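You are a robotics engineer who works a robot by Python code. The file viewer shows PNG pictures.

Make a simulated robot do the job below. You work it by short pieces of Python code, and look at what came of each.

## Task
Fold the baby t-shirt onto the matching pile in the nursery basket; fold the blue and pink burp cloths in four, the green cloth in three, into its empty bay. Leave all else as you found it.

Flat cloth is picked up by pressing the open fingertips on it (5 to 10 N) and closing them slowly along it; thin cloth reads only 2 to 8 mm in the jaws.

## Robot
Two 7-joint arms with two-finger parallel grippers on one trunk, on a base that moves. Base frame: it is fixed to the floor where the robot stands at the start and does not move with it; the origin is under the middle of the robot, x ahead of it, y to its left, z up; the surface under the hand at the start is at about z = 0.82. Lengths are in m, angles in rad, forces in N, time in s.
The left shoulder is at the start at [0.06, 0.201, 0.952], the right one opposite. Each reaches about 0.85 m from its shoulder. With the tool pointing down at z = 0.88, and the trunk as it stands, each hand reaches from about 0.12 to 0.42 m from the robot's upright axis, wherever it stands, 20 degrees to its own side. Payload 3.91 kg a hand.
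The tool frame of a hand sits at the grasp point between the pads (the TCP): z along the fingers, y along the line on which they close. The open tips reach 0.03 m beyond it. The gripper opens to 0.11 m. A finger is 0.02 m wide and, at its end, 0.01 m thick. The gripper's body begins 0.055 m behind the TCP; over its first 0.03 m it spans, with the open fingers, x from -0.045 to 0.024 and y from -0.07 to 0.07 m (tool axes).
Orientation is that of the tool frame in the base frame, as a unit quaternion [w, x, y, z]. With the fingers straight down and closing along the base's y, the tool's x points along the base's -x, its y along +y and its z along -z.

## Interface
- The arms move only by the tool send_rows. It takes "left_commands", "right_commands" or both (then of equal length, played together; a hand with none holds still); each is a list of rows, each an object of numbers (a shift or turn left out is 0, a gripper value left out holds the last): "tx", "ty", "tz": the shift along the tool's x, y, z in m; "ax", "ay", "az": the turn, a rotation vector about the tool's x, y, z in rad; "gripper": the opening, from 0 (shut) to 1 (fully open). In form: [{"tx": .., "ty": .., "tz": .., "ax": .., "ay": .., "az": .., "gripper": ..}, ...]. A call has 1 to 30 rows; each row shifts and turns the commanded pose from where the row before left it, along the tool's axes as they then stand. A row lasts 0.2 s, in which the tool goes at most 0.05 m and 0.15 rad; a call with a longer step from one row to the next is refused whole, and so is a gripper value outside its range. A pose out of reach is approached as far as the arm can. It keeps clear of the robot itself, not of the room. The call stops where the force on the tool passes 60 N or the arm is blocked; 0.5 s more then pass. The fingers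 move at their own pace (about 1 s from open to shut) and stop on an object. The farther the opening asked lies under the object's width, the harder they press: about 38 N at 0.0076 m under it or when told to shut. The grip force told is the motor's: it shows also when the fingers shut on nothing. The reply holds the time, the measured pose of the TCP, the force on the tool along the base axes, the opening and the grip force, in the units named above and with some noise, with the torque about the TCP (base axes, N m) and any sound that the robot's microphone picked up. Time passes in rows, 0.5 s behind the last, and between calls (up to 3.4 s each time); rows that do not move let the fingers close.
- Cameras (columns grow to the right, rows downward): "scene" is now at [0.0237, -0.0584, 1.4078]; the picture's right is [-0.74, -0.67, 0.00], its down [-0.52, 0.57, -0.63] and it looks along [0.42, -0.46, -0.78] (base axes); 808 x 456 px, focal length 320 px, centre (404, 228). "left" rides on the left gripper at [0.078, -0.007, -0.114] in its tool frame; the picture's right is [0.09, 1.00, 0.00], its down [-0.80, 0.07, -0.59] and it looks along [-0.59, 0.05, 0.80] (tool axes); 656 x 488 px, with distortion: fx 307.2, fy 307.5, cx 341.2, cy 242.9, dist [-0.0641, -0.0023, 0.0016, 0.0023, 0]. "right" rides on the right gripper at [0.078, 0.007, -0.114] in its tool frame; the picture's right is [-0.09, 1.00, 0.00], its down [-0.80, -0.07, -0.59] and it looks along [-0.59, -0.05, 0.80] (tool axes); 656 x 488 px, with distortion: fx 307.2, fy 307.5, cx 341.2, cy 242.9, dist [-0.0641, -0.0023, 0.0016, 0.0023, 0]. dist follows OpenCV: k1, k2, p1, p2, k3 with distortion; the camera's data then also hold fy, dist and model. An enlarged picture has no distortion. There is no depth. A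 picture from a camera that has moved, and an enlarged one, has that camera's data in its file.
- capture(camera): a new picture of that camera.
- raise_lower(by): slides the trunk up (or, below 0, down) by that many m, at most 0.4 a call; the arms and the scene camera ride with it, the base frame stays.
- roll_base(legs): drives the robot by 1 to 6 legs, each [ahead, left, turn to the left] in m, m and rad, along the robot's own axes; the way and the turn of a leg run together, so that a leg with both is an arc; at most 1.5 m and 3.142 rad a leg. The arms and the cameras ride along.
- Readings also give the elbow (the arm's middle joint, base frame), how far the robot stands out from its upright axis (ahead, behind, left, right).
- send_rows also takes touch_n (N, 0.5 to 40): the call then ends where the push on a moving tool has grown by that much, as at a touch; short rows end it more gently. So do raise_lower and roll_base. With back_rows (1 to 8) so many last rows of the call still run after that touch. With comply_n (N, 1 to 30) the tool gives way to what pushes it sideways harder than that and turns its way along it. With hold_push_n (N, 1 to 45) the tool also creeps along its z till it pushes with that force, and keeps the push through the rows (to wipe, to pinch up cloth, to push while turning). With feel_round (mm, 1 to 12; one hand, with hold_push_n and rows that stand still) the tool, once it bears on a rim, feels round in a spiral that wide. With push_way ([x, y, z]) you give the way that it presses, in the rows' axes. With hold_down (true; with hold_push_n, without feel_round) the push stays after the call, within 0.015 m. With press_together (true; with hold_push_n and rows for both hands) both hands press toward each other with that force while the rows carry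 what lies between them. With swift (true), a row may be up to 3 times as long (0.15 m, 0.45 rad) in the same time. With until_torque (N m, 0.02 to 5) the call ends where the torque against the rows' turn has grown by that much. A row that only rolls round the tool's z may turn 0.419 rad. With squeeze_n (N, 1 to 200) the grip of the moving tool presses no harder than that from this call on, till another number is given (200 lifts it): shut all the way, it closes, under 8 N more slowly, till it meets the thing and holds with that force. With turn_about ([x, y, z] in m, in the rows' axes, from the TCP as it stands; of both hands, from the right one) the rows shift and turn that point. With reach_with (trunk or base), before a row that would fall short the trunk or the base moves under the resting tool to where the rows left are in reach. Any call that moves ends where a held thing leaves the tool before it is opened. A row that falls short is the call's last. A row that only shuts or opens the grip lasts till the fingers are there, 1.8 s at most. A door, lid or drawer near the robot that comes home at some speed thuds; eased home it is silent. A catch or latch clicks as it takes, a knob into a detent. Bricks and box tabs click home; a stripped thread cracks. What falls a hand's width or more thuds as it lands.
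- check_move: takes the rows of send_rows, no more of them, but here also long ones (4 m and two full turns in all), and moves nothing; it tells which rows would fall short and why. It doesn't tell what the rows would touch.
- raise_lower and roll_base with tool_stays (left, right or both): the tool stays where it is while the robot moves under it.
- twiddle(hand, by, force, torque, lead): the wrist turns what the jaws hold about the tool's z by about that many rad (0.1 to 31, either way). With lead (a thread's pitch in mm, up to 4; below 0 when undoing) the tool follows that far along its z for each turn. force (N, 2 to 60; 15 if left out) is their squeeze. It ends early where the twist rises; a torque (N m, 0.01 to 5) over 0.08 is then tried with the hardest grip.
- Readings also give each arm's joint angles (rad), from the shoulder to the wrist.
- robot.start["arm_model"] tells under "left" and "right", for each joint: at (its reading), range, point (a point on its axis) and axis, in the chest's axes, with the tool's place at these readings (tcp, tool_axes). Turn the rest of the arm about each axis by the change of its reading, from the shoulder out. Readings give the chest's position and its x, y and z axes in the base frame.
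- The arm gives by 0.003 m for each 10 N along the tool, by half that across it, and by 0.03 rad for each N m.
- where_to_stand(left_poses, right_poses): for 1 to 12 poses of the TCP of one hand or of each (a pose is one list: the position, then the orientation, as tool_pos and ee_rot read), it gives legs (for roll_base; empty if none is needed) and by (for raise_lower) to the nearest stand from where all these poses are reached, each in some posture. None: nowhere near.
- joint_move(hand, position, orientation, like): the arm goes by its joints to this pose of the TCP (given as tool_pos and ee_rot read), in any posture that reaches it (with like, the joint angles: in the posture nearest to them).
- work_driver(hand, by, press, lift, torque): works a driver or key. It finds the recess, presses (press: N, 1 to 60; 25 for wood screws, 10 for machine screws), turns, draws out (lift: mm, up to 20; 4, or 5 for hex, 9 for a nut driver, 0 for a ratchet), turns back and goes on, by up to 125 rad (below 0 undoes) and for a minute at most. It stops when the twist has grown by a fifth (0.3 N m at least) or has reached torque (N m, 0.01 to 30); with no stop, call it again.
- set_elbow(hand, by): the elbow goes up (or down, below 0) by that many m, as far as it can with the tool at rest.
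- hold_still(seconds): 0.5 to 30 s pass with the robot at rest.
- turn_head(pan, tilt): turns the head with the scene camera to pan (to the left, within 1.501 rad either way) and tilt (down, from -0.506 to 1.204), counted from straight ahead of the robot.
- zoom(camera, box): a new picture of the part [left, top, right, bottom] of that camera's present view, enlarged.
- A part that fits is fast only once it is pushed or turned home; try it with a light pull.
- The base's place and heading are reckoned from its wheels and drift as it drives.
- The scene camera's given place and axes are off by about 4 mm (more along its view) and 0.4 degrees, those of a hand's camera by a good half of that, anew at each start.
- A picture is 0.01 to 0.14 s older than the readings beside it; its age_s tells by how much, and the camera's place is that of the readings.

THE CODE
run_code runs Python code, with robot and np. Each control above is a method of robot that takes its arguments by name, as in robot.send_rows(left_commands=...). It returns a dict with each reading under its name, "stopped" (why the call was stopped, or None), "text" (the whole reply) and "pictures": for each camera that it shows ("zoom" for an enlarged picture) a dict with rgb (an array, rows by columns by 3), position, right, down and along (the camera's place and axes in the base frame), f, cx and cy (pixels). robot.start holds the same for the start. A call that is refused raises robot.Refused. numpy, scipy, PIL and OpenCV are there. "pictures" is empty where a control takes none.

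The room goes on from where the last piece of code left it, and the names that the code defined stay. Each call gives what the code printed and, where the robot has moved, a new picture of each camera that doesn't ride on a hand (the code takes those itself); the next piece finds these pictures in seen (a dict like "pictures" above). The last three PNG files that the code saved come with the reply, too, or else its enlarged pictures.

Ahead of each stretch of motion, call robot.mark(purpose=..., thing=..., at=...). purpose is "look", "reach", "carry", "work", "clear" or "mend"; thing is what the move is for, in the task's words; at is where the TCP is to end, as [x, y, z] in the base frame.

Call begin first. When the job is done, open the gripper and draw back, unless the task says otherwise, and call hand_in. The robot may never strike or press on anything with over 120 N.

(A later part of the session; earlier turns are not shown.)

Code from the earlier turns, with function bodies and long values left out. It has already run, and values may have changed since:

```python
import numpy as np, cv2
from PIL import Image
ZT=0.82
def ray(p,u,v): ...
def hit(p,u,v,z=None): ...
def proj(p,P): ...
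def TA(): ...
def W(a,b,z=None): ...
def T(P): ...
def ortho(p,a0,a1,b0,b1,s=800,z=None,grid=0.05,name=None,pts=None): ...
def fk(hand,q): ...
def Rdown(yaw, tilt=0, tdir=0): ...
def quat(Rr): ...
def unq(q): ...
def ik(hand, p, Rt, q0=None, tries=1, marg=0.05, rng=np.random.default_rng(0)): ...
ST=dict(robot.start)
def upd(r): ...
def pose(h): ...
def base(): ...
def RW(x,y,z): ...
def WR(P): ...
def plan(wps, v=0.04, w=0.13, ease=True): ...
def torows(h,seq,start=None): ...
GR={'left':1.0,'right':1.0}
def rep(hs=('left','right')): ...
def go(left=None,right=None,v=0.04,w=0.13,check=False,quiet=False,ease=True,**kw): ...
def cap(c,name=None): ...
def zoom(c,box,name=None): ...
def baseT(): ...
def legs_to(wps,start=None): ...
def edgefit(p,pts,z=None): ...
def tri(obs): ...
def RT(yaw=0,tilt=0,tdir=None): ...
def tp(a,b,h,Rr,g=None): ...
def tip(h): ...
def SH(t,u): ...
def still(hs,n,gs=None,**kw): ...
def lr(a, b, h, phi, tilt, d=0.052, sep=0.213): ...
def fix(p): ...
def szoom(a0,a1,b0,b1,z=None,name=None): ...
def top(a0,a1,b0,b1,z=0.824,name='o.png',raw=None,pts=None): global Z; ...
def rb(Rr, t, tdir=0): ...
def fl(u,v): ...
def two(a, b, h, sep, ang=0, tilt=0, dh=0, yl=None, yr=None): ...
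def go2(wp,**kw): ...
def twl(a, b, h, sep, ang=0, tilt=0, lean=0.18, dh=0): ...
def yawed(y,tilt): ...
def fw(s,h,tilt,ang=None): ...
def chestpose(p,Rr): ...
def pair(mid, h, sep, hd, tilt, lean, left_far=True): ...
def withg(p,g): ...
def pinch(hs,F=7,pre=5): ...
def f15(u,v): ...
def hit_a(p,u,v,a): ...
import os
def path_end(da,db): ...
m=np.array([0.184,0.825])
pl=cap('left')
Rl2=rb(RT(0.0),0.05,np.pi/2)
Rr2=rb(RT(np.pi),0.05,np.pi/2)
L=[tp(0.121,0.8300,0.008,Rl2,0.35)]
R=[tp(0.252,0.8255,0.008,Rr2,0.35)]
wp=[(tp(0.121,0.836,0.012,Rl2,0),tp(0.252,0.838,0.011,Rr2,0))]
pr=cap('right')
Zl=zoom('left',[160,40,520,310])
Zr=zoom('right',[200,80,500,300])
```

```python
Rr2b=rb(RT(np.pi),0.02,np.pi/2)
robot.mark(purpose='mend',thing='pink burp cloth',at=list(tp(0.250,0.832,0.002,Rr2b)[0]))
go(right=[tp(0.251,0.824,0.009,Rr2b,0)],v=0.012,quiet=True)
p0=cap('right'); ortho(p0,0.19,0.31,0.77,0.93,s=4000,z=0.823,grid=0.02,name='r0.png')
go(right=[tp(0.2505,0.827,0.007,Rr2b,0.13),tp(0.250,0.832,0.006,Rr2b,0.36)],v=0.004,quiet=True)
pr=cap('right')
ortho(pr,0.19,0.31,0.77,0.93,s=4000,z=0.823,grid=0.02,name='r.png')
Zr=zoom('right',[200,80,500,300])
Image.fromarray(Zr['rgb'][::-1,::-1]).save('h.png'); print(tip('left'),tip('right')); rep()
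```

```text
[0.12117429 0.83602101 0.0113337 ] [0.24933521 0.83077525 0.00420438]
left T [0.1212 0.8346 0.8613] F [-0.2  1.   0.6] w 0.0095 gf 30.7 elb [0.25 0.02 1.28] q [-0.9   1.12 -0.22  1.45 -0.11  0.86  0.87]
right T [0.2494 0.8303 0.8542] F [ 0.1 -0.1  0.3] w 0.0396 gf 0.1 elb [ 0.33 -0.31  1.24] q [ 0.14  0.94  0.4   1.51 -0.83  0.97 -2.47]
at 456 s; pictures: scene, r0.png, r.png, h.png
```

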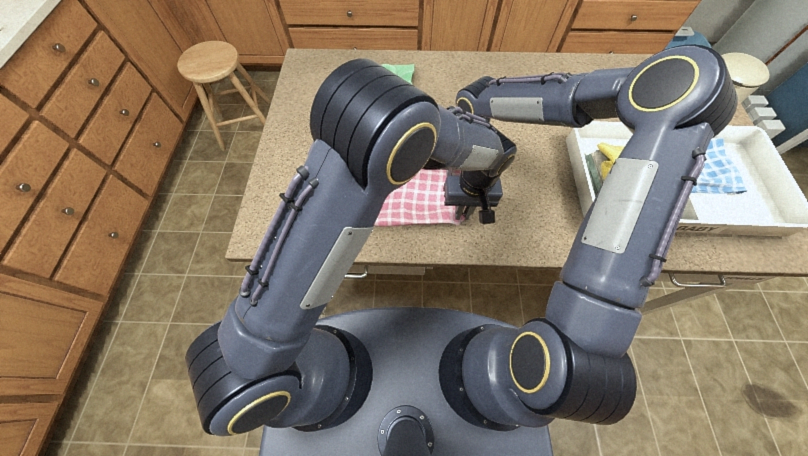

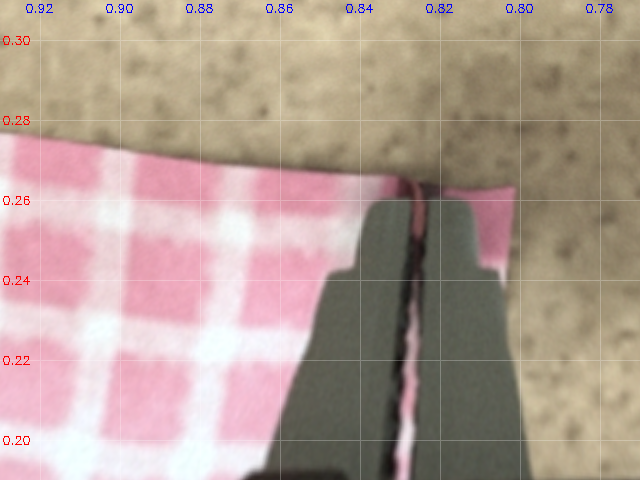

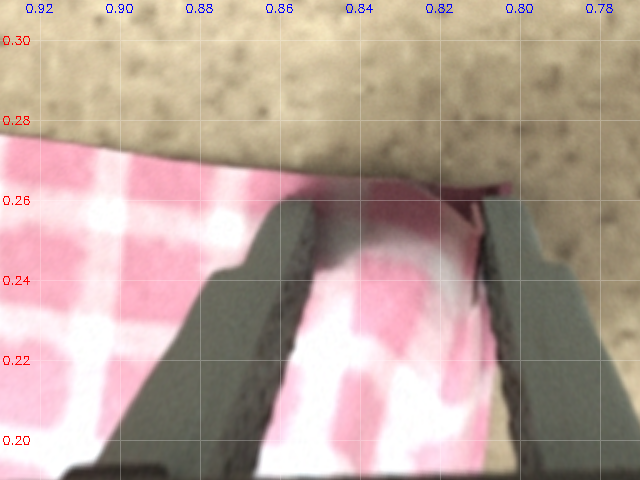

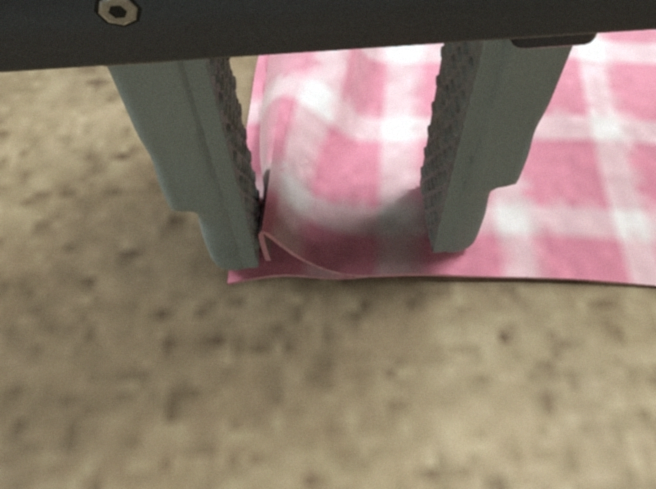

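```python
Rr2c=rb(RT(np.pi),0.04,np.pi/2)
robot.mark(purpose='mend',thing='pink burp cloth',at=list(tp(0.250,0.842,0.002,Rr2c)[0]))
go(right=[tp(0.2495,0.8275,0.006,Rr2c,0.28)],v=0.004,quiet=True); print(tip('right'),ST['right_grip_width'])
gs=[0.28]*4+list(np.linspace(0.28,0,9)[1:])+[0,0,0,0]
ty=[0]*5+[-0.0019]*8+[0,0,0]
r=upd(robot.send_rows(right_commands=[{'ty':float(t),'gripper':float(g)} for t,g in zip(ty,gs)],hold_push_n=7)); GR['right']=0
print(r['stopped'],tip('right'),ST['right_grip_width'],ST['right_grasp_force'],ST['right_ft_force'])
Zr=zoom('right',[200,80,500,300])
Image.fromarray(Zr['rgb'][::-1,::-1]).save('h.png')
```

```text
[0.25001548 0.8275713  0.00612075] 0.0316
None [0.25022787 0.84164026 0.00231901] 0.0027 14.7 [2.6, 1.1, 5.8]
at 461 s; pictures: scene, h.png
```

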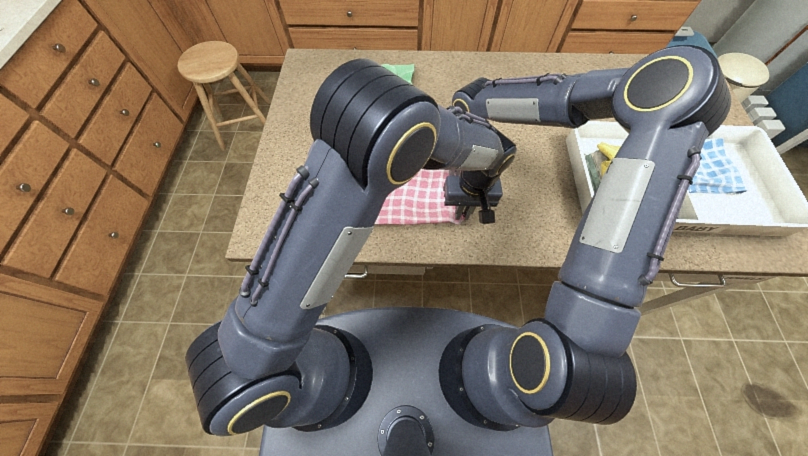

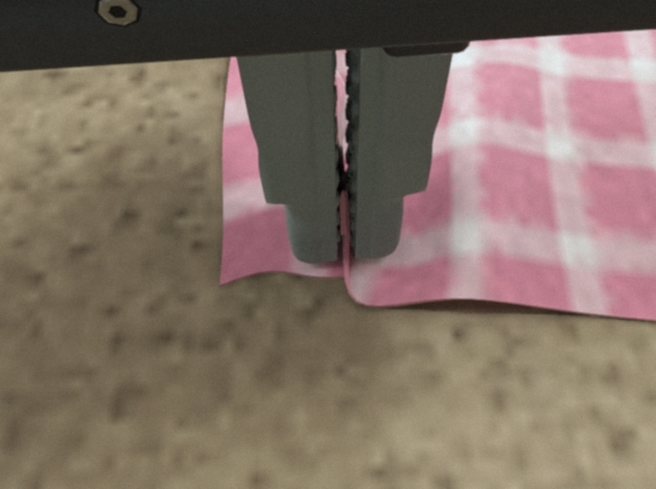

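```python
print(r['text'])
pr=cap('right'); pl=cap('left')
ortho(pr,0.17,0.31,0.77,1.0,s=4000,z=0.823,grid=0.02,name='r.png')
top(0.05,0.33,0.76,1.2,0.824,'t.png')
Image.fromarray(np.hstack([pl['rgb'][::-1,::-1],pr['rgb'][::-1,::-1]])).save('h.png')
```

```text
clock: 460.6
left_tool_pos: [0.9099, -0.6597, 0.8613]
left_ee_rot: [0.021, 0.892, -0.452, -0.011]
left_ft_force: [-0.3, 1.0, 0.6]
left_mean force: [-0.32, 1.03, 0.62]
left_torque: [-0.12, -0.04, 0.0]
left_grip_width: 0.0095
left_grasp_force: 30.2
left_joint angles: [-0.902, 1.124, -0.215, 1.452, -0.113, 0.86, 0.871]
left_elbow: [0.87, -0.881, 1.279]
right_tool_pos: [0.8288, -0.5593, 0.8523]
right_ee_rot: [-0.011, 0.454, 0.891, -0.014]
right_ft_force: [2.6, 1.1, 5.8]
right_mean force: [3.19, 1.25, 7.04]
right_torque: [0.05, -0.04, 0.0]
right_grip_width: 0.0027
right_grasp_force: 14.7
right_joint angles: [0.129, 0.948, 0.403, 1.506, -0.822, 0.949, -2.452]
right_elbow: [1.087, -0.62, 1.233]
right joints allow a turn about the tool's z of: [4.538, -0.698]
trunk travel left (down, up): [-0.503, 0.087]
robot x, y, heading: [1.0362, -1.0677, 2.202]
stands out: [0.64, 0.29, 0.3, 0.38]
chest position: [1.0384, -1.064, 1.0593]
chest axes: [[-0.5892, 0.808, -0.0018], [-0.808, -0.5892, 0.0012], [-0.0001, 0.0022, 1.0]]
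head pan, tilt: [0.0, 1.098]
at 461 s; pictures: r.png, t.png, h.png
```

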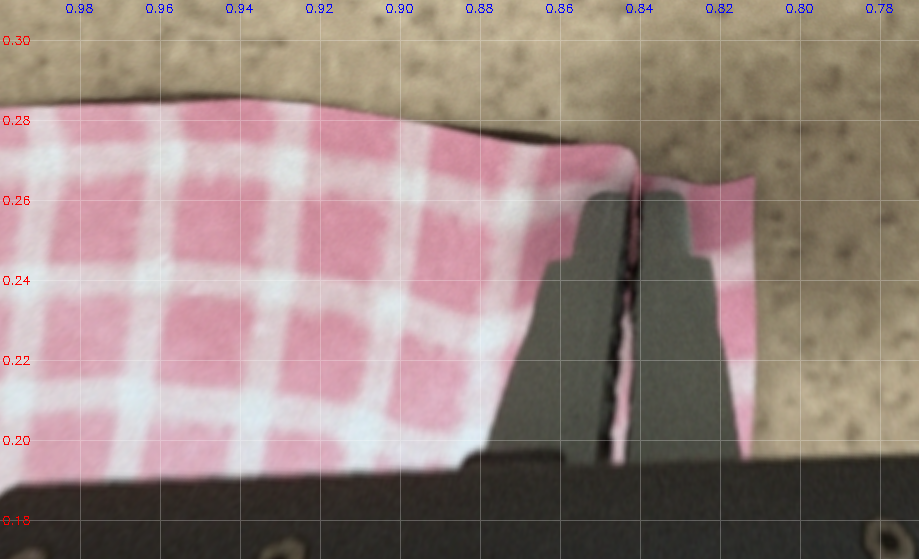

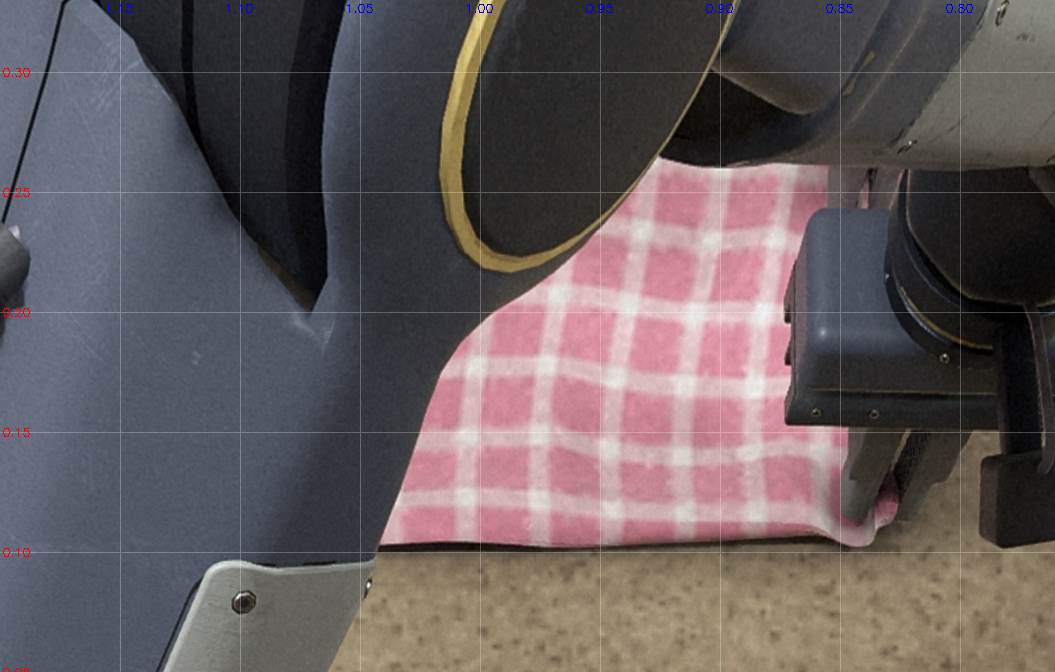

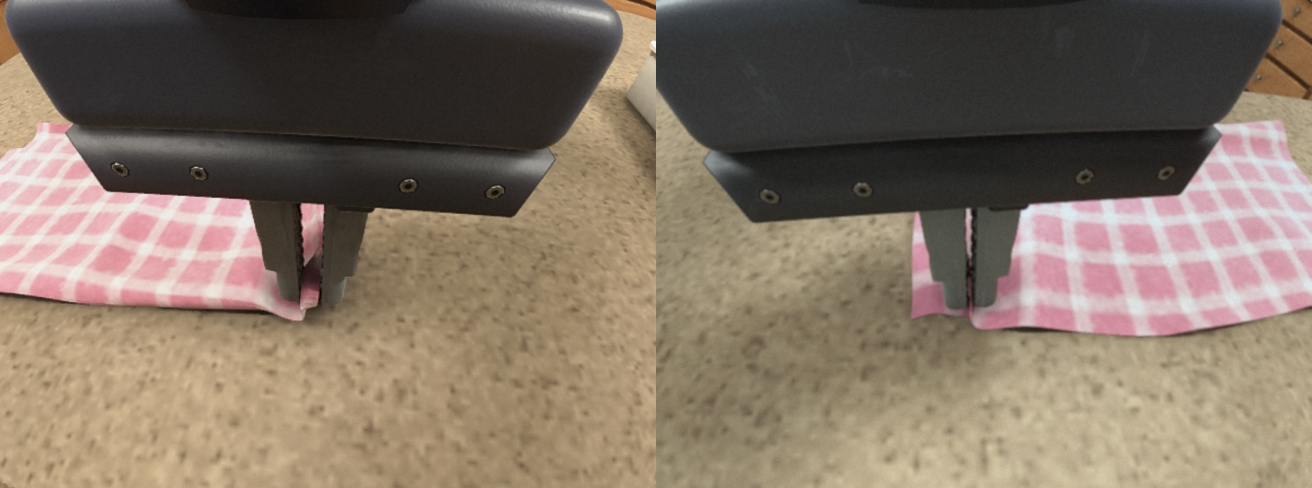

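```python
Rr2d=rb(RT(np.pi),0.07,np.pi/2)
robot.mark(purpose='mend',thing='pink burp cloth',at=list(tp(0.244,0.863,0.007,Rr2d)[0]))
go(right=[tp(0.250,0.843,0.008,Rr2c,0),tp(0.244,0.863,0.008,Rr2d,0)],v=0.008,quiet=True); print(tip('right'),ST['right_grip_width'],ST['right_ft_force'],ST['right_torque'])
pr=cap('right')
ortho(pr,0.17,0.31,0.77,1.0,s=4000,z=0.823,grid=0.02,name='r.png')
Image.fromarray(pr['rgb'][::-1,::-1]).save('h.png')
```

```text
[0.24332878 0.86440165 0.00628711] 0.0027 [0.3, 0.1, 0.5] [0.03, 0.0, 0.0]
at 462 s; pictures: scene, r.png, h.png
```

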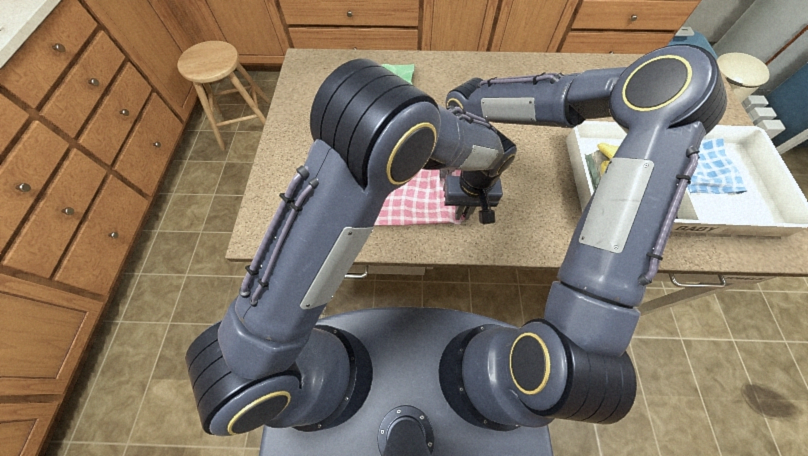

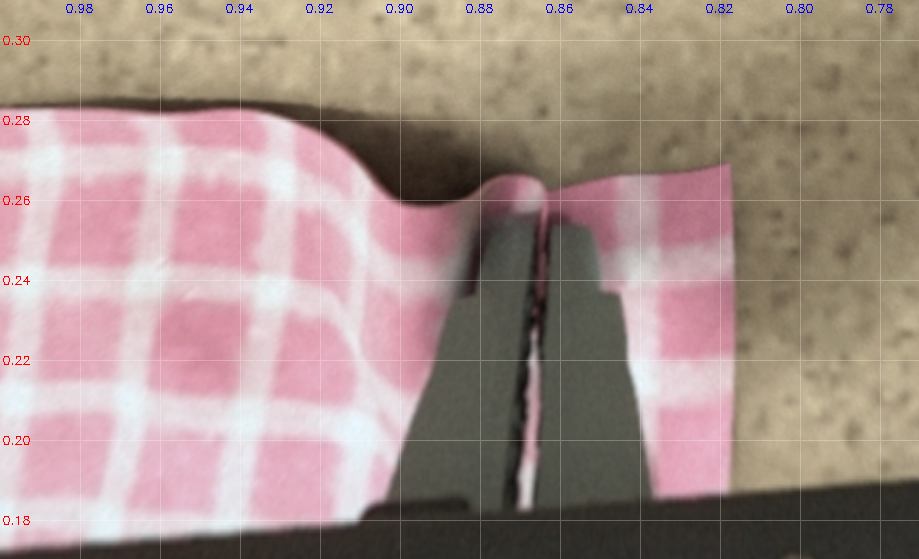

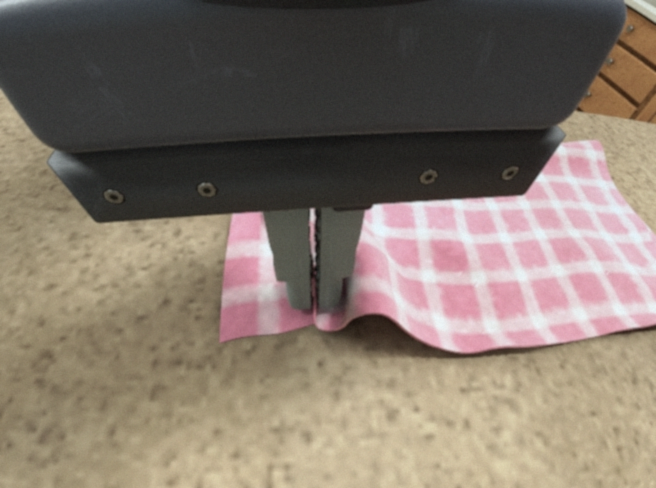

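```python
robot.mark(purpose='mend',thing='pink burp cloth',at=list(tp(0.246,0.848,0.002,Rr2d)[0]))
gs=[0.10,0.16,0.22,0.28,0.33,0.33]; ty=[0,0.0045,0.0035,0.0035,0.003,0.0025]
r=upd(robot.send_rows(right_commands=[{'ty':float(t),'tx':0.0006,'gripper':float(g)} for t,g in zip(ty,gs)])); GR['right']=0.33
def ftT(r,h):
    A,B=TA(); f=np.array(r.get(h+'_mean force',r[h+'_ft_force'])); t=np.array(r[h+'_torque'])
    return np.array([f[:2]@A,f[:2]@B,f[2]]),np.array([t[:2]@A,t[:2]@B,t[2]])
f0,t0=ftT(r,'right'); print(tip('right'),f0,t0)
r=upd(robot.send_rows(right_commands=[{'tx':0.0}]*5,hold_push_n=9))
f1,t1=ftT(r,'right'); print(tip('right'),f1,t1,r['right_ft_force'])
df,dt=f1-f0,t1-t0; print('rb',(dt[0]-0.03*df[1])/df[2])
Zr=zoom('right',[200,80,500,300])
Image.fromarray(Zr['rgb'][::-1,::-1]).save('h.png')
pr=cap('right'); ortho(pr,0.17,0.31,0.77,1.0,s=4000,z=0.823,grid=0.02,name='r.png')
```

```text
[0.2472541  0.84776429 0.00518711] [ 0.0806625  -0.05910635  0.3       ] [-0.01397689 -0.00215562  0.01      ]
[0.24736463 0.84810354 0.00336947] [-1.04917113 -0.61970956  7.7       ] [-0.27042826  0.03699398 -0.03      ] [1.3, -0.9, 9.2]
rb -0.03238287578914704
at 465 s; pictures: scene, h.png, r.png
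```

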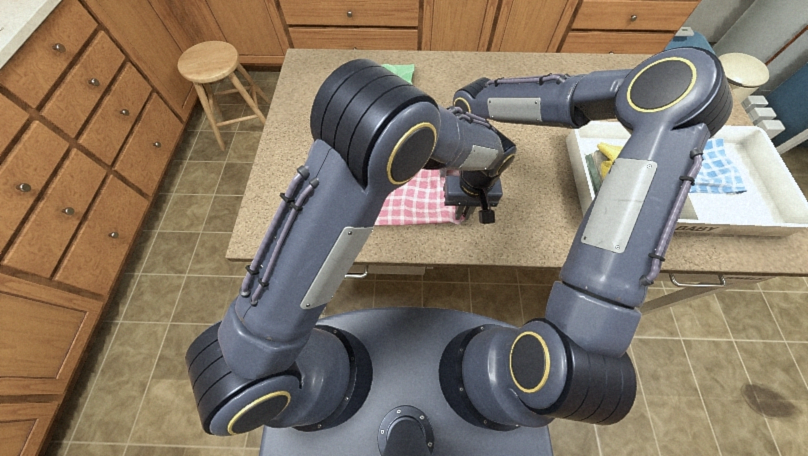

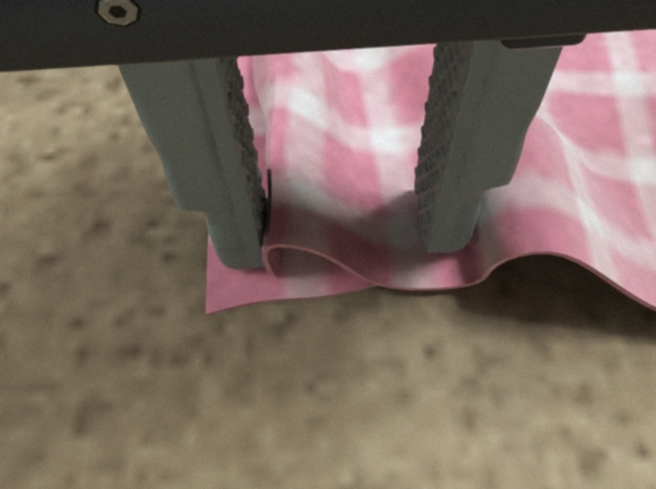

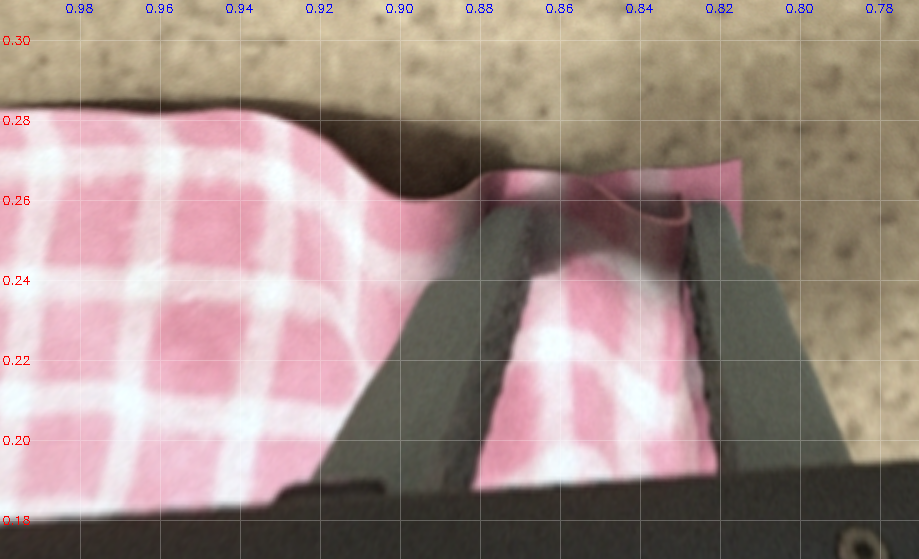

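```python
def tilt_b(h):
    z=pose(h)[1].apply([0,0,1]); A,B=TA(); return z[:2]@B
print(tilt_b('right'))
for i in range(4):
    r=upd(robot.send_rows(right_commands=[{'ax':-0.012}]+[{'tx':0.0}]*2,hold_push_n=9,turn_about=[0,0.026,0.03]))
    f1=np.array(r['right_ft_force']); A,B=TA(); f1=np.array([f1[:2]@A,f1[:2]@B,f1[2]]); _,t1=ftT(r,'right')
    df,dt=f1-f0,t1-t0; rb_=(dt[0]-0.03*df[1])/df[2]
    print(round(tilt_b('right'),4),tip('right').round(4),f1.round(1),t1.round(2),'rb',round(rb_,4))
    if rb_>-0.012: break
```

```text
0.06794427860222509
0.0536 [0.2474 0.8481 0.0029] [-1.3  0.1  8.5] [-0.24 -0.01 -0.02] rb -0.0283
0.0492 [0.2474 0.8481 0.0028] [-1.2 -0.1  8.8] [-0.24 -0.   -0.02] rb -0.0259
0.034 [0.2474 0.8482 0.0024] [-1.4 -0.9  8.9] [-0.21  0.02 -0.02] rb -0.0198
0.0188 [0.2474 0.8482 0.0021] [-1.8 -1.   9.5] [-0.09  0.02 -0.02] rb -0.005
at 468 s; pictures: scene
```

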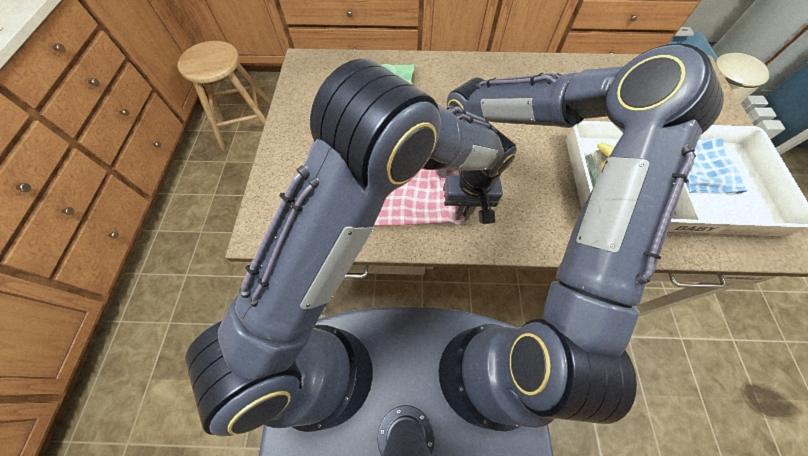

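```python
gs=list(np.linspace(0.33,0,9)[1:])+[0,0,0]
ax=[0,0,0,0.002,0.003,0.003,0.004,0.003,0,0,0]
r=upd(robot.send_rows(right_commands=[{'ax':float(t),'gripper':float(g)} for t,g in zip(ax,gs)],hold_push_n=9,turn_about=[0,0,0.03])); GR['right']=0
print(r['stopped'],tip('right'),ST['right_grip_width'],ST['right_grasp_force'],ST['right_ft_force'])
Zr=zoom('right',[200,80,500,300])
Image.fromarray(Zr['rgb'][::-1,::-1]).save('h.png')
pr=cap('right'); ortho(pr,0.17,0.31,0.77,1.0,s=4000,z=0.823,grid=0.02,name='r.png')
```

```text
None [0.24749901 0.84915953 0.00222543] 0.0092 38.1 [-0.4, -0.1, 8.5]
at 472 s; pictures: scene, h.png, r.png
```

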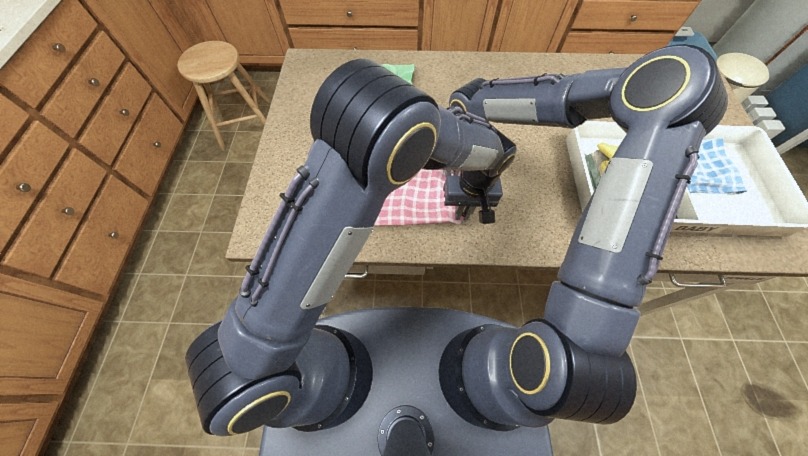

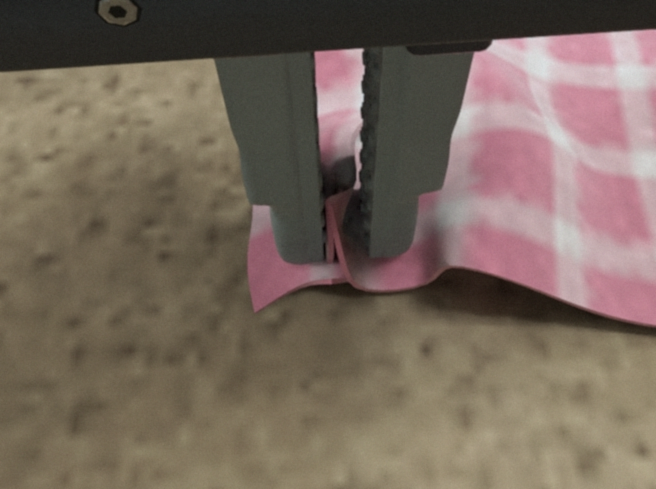

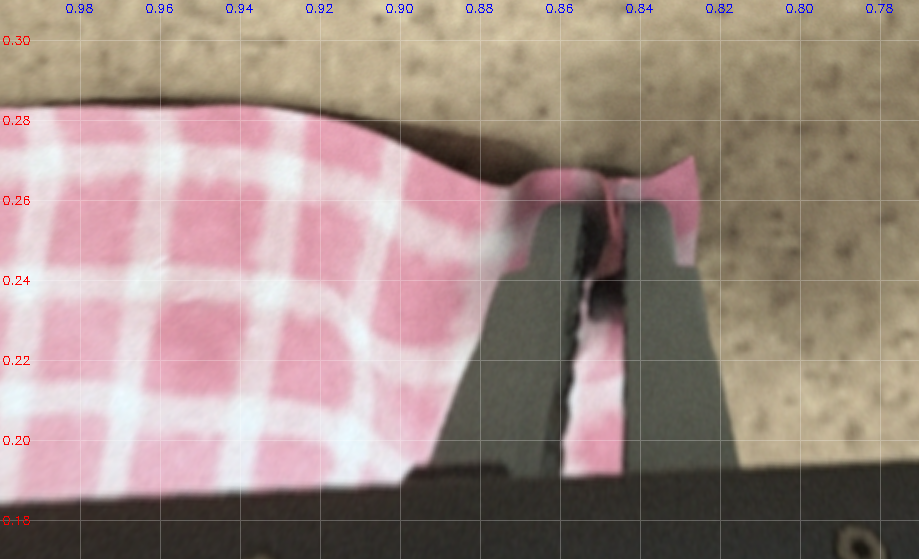

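```python
wp=[(tp(0.121,0.842,0.06,Rl2,0),tp(0.248,0.857,0.055,Rr2,0))]
robot.mark(purpose='carry',thing='pink burp cloth',at=list(wp[-1][0][0]))
go2(wp,v=0.02)
Zl=zoom('left',[160,40,520,310]); Zr=zoom('right',[160,40,520,310])
Image.fromarray(np.hstack([Zl['rgb'][::-1,::-1],Zr['rgb'][::-1,::-1]])).save('h.png')
```

```text
check 4 every row is in reach
left T [0.1213 0.8398 0.9099] F [-0.8  0.3  0.3] w 0.0094 gf 29.5 elb [0.24 0.04 1.3 ] q [-0.92  1.03 -0.22  1.45 -0.12  0.97  0.86]
right T [0.248  0.8544 0.901 ] F [ 0.5 -0.1  0.2] w 0.0088 gf 37.7 elb [ 0.32 -0.3   1.25] q [ 0.1   0.87  0.45  1.49 -0.75  1.05 -2.47]
 err left [ 0.4  0.6 -0.1] 0.007 rows 4
 err right [ 0.9  0.6 -4. ] 0.009 rows 4
["left joints allow a turn about the tool's z of: [2.793, -2.793]", "right joints allow a turn about the tool's z of: [1.745, -0.698]"]
at 473 s; pictures: scene, h.png
```

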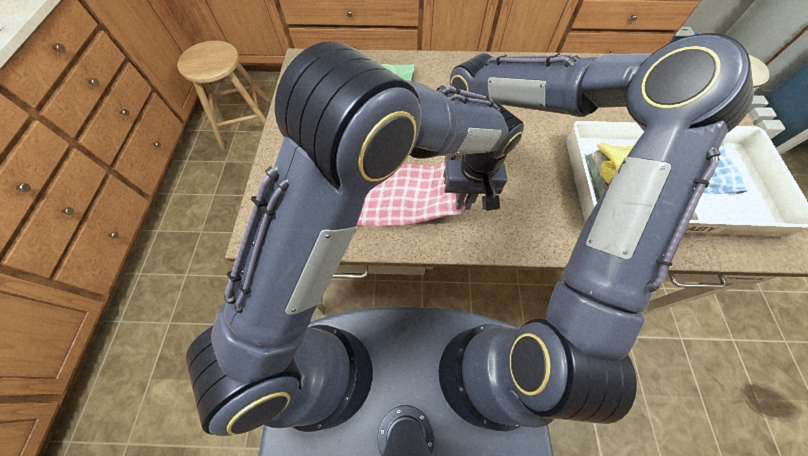

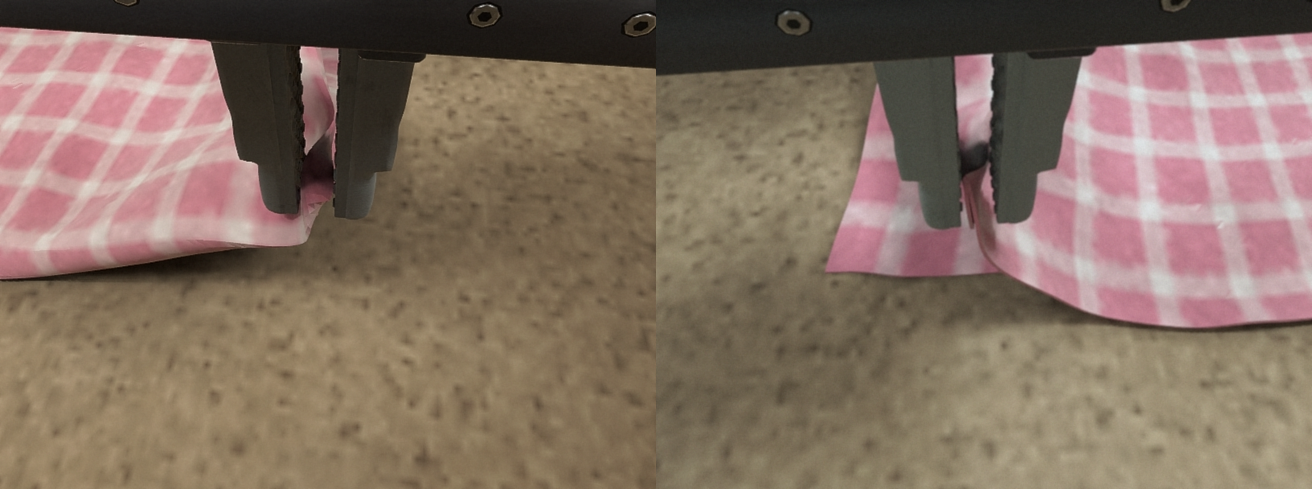

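```python
Zs=szoom(0.1,0.33,0.74,0.95,0.84,'z.png')
pr=cap('right'); pl=cap('left')
ortho(pr,0.15,0.33,0.75,1.0,s=3600,z=0.822,grid=0.02,name='r.png')
Zl=zoom('left',[250,200,450,350]); Image.fromarray(Zl['rgb'][::-1,::-1]).save('l.png')
print(T(np.array(pr['position']))-[0,0,ZT])
```

```text
[0.32587248 0.84141725 0.1937    ]
at 473 s; pictures: z.png, r.png, l.png
```

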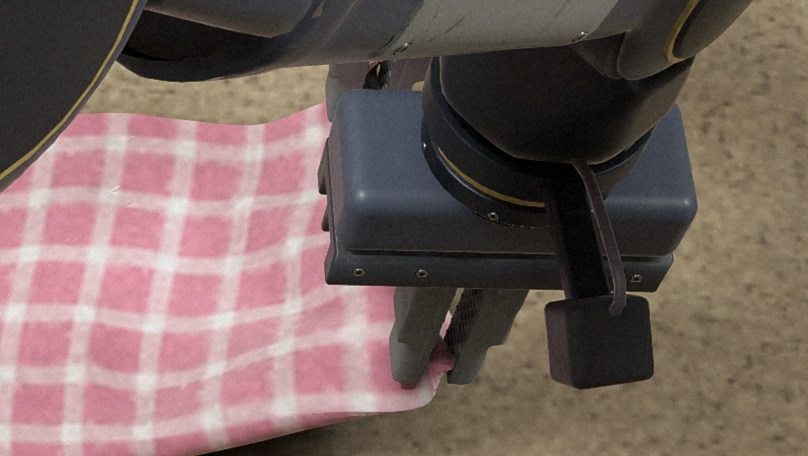

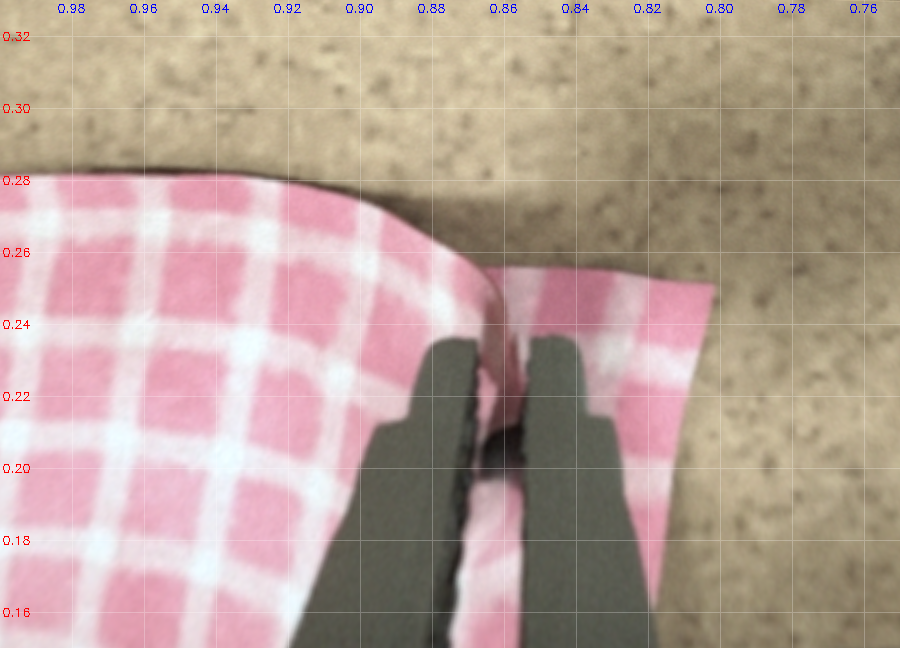

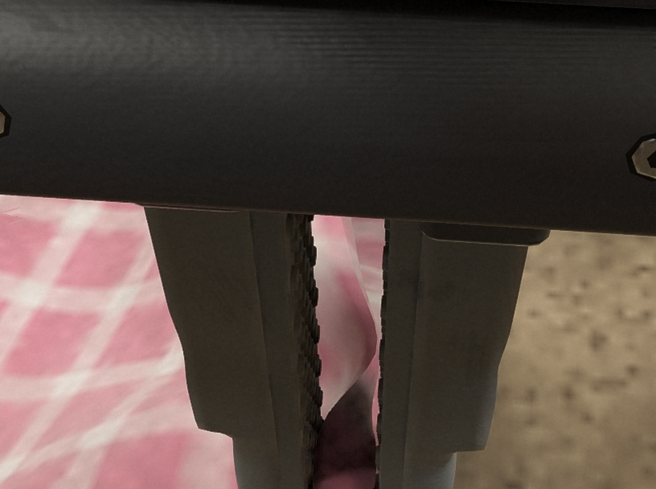

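```python
Zl=zoom('left',[500,280,656,400]); Zr=zoom('right',[0,200,200,400])
Image.fromarray(Zl['rgb'][::-1,::-1]).save('l.png'); Image.fromarray(Zr['rgb'][::-1,::-1]).save('r.png')
ortho(pr,0.05,0.33,0.9,1.2,s=2500,z=0.823,grid=0.02,name='o.png')
def scoopR(t): return rb(RT(np.pi),t,np.pi/2)
go(right=[tp(0.248,0.85,0.012,Rr2,0),tp(0.248,0.82,0.012,Rr2,0.2),tp(0.248,0.85,0.06,scoopR(0.3),0),tp(0.245,0.98,0.03,scoopR(0.6),0),tp(0.245,1.0,0.005,scoopR(0.6),0)],check=True)
go(right=[tp(0.248,0.78,0.06,scoopR(0.6),0),tp(0.19,0.78,0.02,scoopR(1.05),0.3),tp(0.19,0.84,0.02,scoopR(1.05),0.3),tp(0.24,0.84,0.02,scoopR(1.05),0.3)],check=True)
```

```text
check 9 every row is in reach
check 12 every row is in reach
at 473 s; pictures: scene, l.png, r.png, o.png
```

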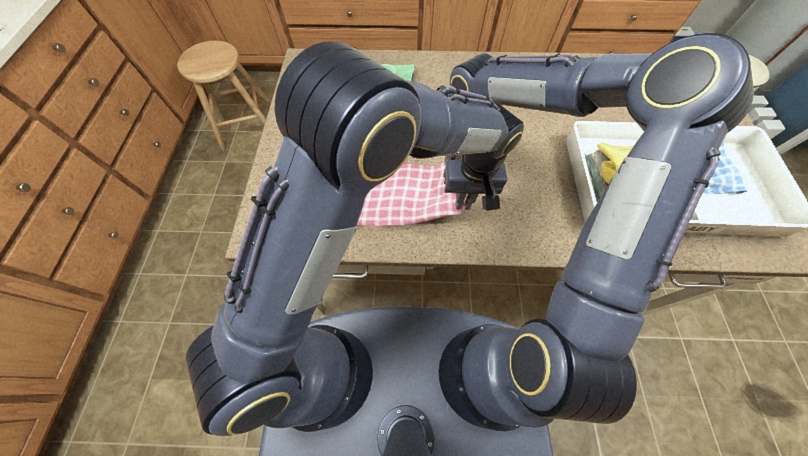

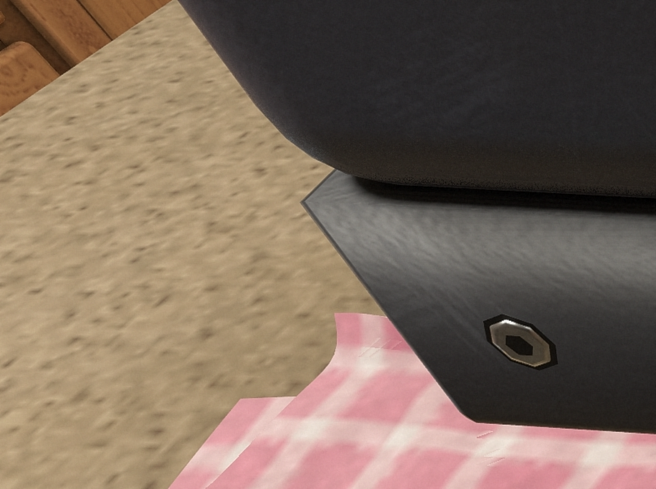

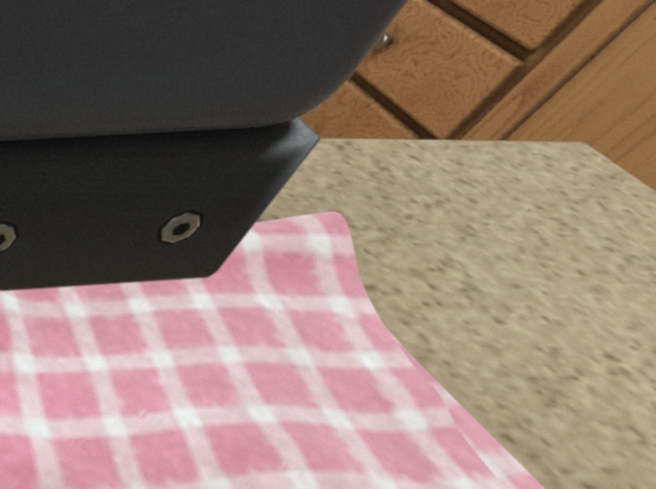

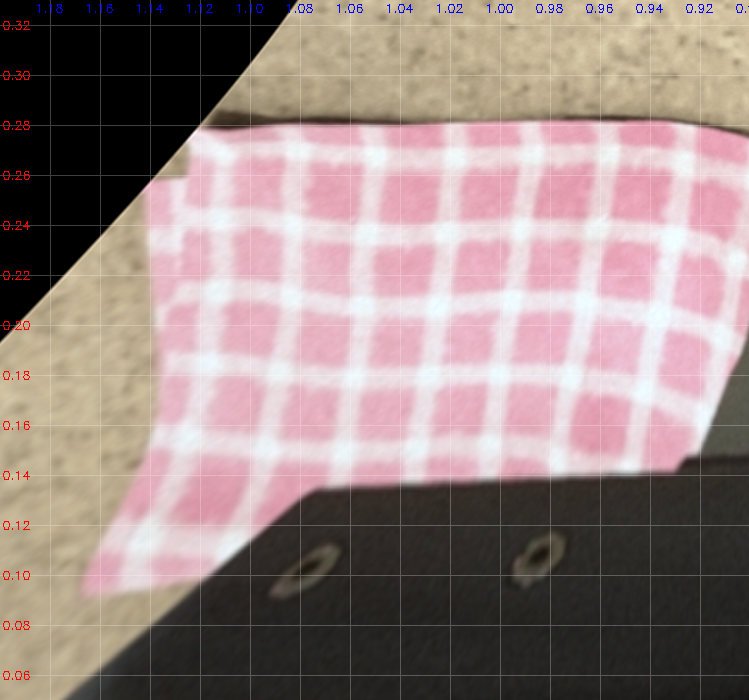

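```python
Rrl=rb(RT(np.pi,0.12),0.0,np.pi/2)
robot.mark(purpose='mend',thing='pink burp cloth',at=list(tp(0.24,0.80,0.06,Rrl)[0]))
go(right=[tp(0.236,0.850,0.018,Rrl,0)],v=0.015,quiet=True)
still(['right'],2,gs=[0.15,0.25])
go(right=[tp(0.236,0.815,0.016,Rrl,0.25),tp(0.238,0.79,0.02,Rrl,0.25),tp(0.24,0.81,0.07,Rrl,0.25)],v=0.018)
pr=cap('right'); ortho(pr,0.12,0.32,0.75,1.0,s=3600,z=0.824,grid=0.02,name='r.png')
Zr=zoom('right',[130,40,490,310]); Image.fromarray(Zr['rgb'][::-1,::-1]).save('h.png')
```

```text
right T [0.2435 0.8106 0.9196] F [0.3 0.1 0.1] w 0.0278 gf 0.0 elb [ 0.31 -0.32  1.26] q [ 0.15  0.85  0.45  1.41 -0.7   1.24 -2.59]
 err right [-0.5 -0.4 -0.2] 0.004 rows 8
["right joints allow a turn about the tool's z of: [2.793, -0.524]"]
at 478 s; pictures: scene, r.png, h.png
```

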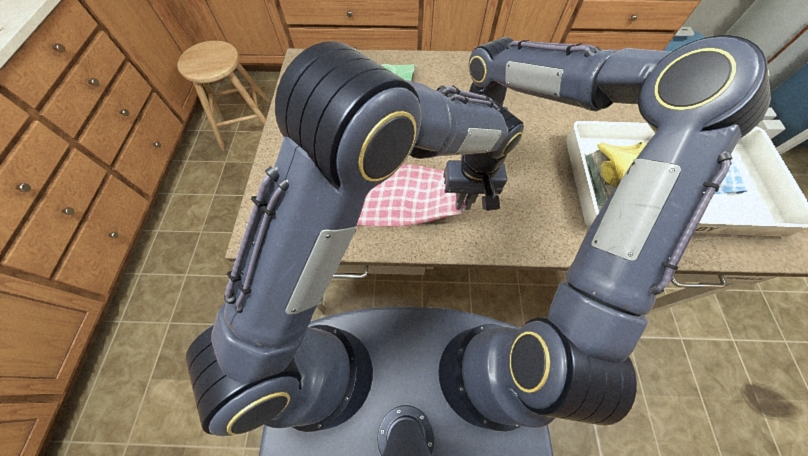

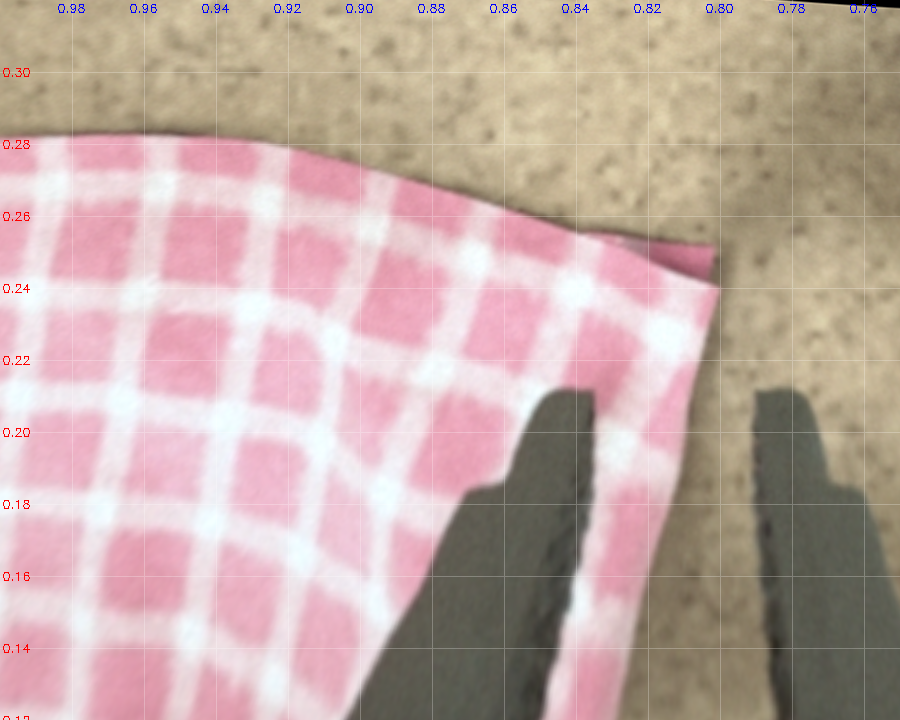

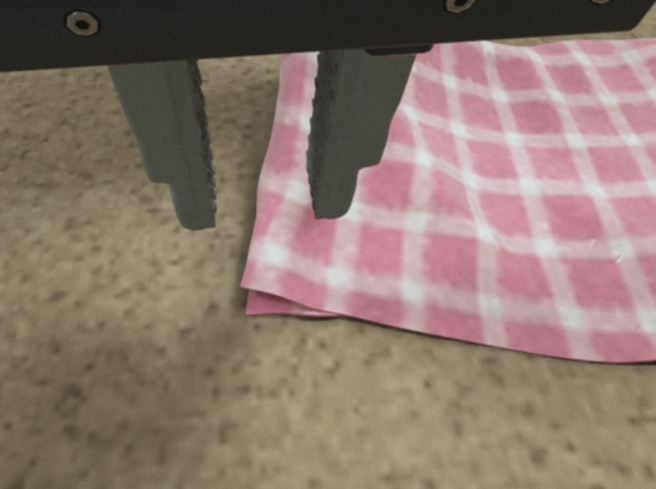

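```python
Rs=rb(RT(np.pi),0.95,np.pi/2)
L=[tp(0.118,0.838,0.07,Rl2,0),tp(0.116,0.836,0.08,Rl2,0)]
R=[tp(0.225,0.785,0.06,rb(RT(np.pi),0.5,np.pi/2),0.4),tp(0.185,0.795,0.032,Rs,0.4)]
robot.mark(purpose='reach',thing='pink burp cloth',at=list(R[-1][0]))
go(L+[L[-1]],R+[tp(0.185,0.845,0.029,Rs,0.4)],check=True)
go2(list(zip(L,R)),v=0.025)
pr=cap('right'); Image.fromarray(pr['rgb'][::-1,::-1]).save('r.png')
Zr=zoom('right',[150,40,510,310]); Image.fromarray(Zr['rgb'][::-1,::-1]).save('h.png')
Zs=szoom(0.1,0.33,0.74,0.95,0.84,'z.png')
```

```text
check 10 every row is in reach
check 9 every row is in reach
left T [0.1166 0.834  0.9295] F [-0.1  0.5  0.1] w 0.0094 gf 30.1 elb [0.23 0.05 1.31] q [-0.94  1.   -0.22  1.44 -0.11  1.01  0.87]
right T [0.1852 0.7703 0.8688] F [-0.2 -0.6 -0.3] w 0.0438 gf 0.1 elb [ 0.2  -0.51  1.05] q [ 1.14  1.3   1.24  1.64 -0.68  1.06 -3.  ]
 err left [ 0.1  0.8 -0.5] 0.006 rows 9
 err right [ 0.1  0.4 -0.7] 0.004 rows 9
["left joints allow a turn about the tool's z of: [4.363, -2.793]", "right joints allow a turn about the tool's z of: [6.283, -0.349]"]
at 480 s; pictures: scene, r.png, h.png, z.png
```

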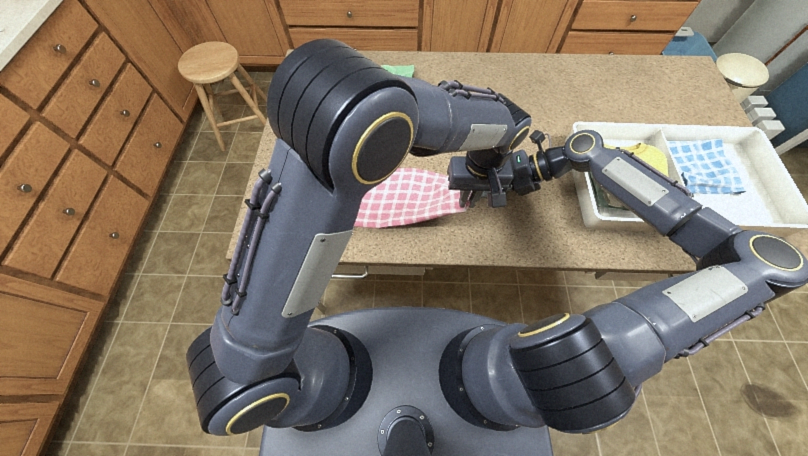

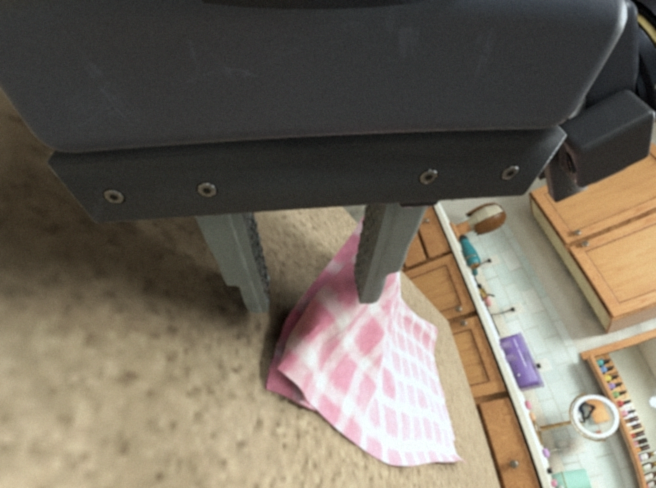

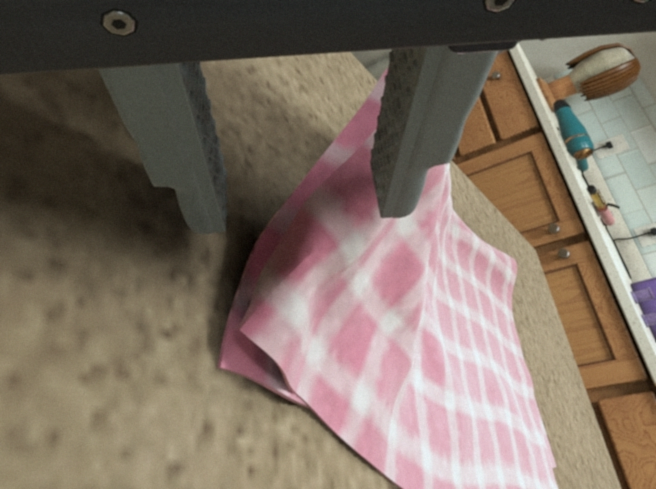

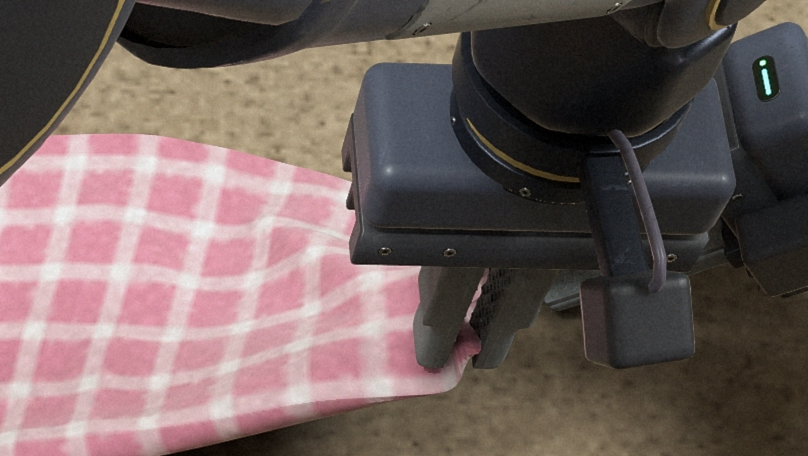

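```python
def hit_b(p,u,v,b):
    d=ray(p,u,v); P0=T(np.array(p['position'])); D=T(np.array(p['position'])+d)-P0
    s=(b-P0[1])/D[1]; X=P0+s*D; X[2]-=ZT; return X
print('corner on table',T(hit(Zr,655-221,487-366,0.822)))
for b in (0.80,0.81,0.82):
    print(b,[hit_b(Zr,655-u,487-v,b).round(3)[[0,2]].tolist() for u,v in [(221,366),(240,329),(235,295),(255,245),(300,185),(350,120),(385,72)]])
print(T(np.array(Zr['position'])))
```

```text
corner on table [0.23071424 0.78965305 0.822     ]
0.8 [[0.228, -0.008], [0.219, 0.0], [0.208, -0.002], [0.194, 0.007], [0.179, 0.027], [0.164, 0.048], [0.152, 0.064]]
0.81 [[0.225, -0.017], [0.215, -0.009], [0.204, -0.011], [0.189, -0.001], [0.173, 0.02], [0.156, 0.043], [0.143, 0.06]]
0.82 [[0.222, -0.026], [0.212, -0.017], [0.199, -0.019], [0.183, -0.009], [0.166, 0.013], [0.148, 0.039], [0.134, 0.057]]
[0.26275581 0.67356474 0.9291    ]
at 480 s; pictures: none, as the robot has not moved
```

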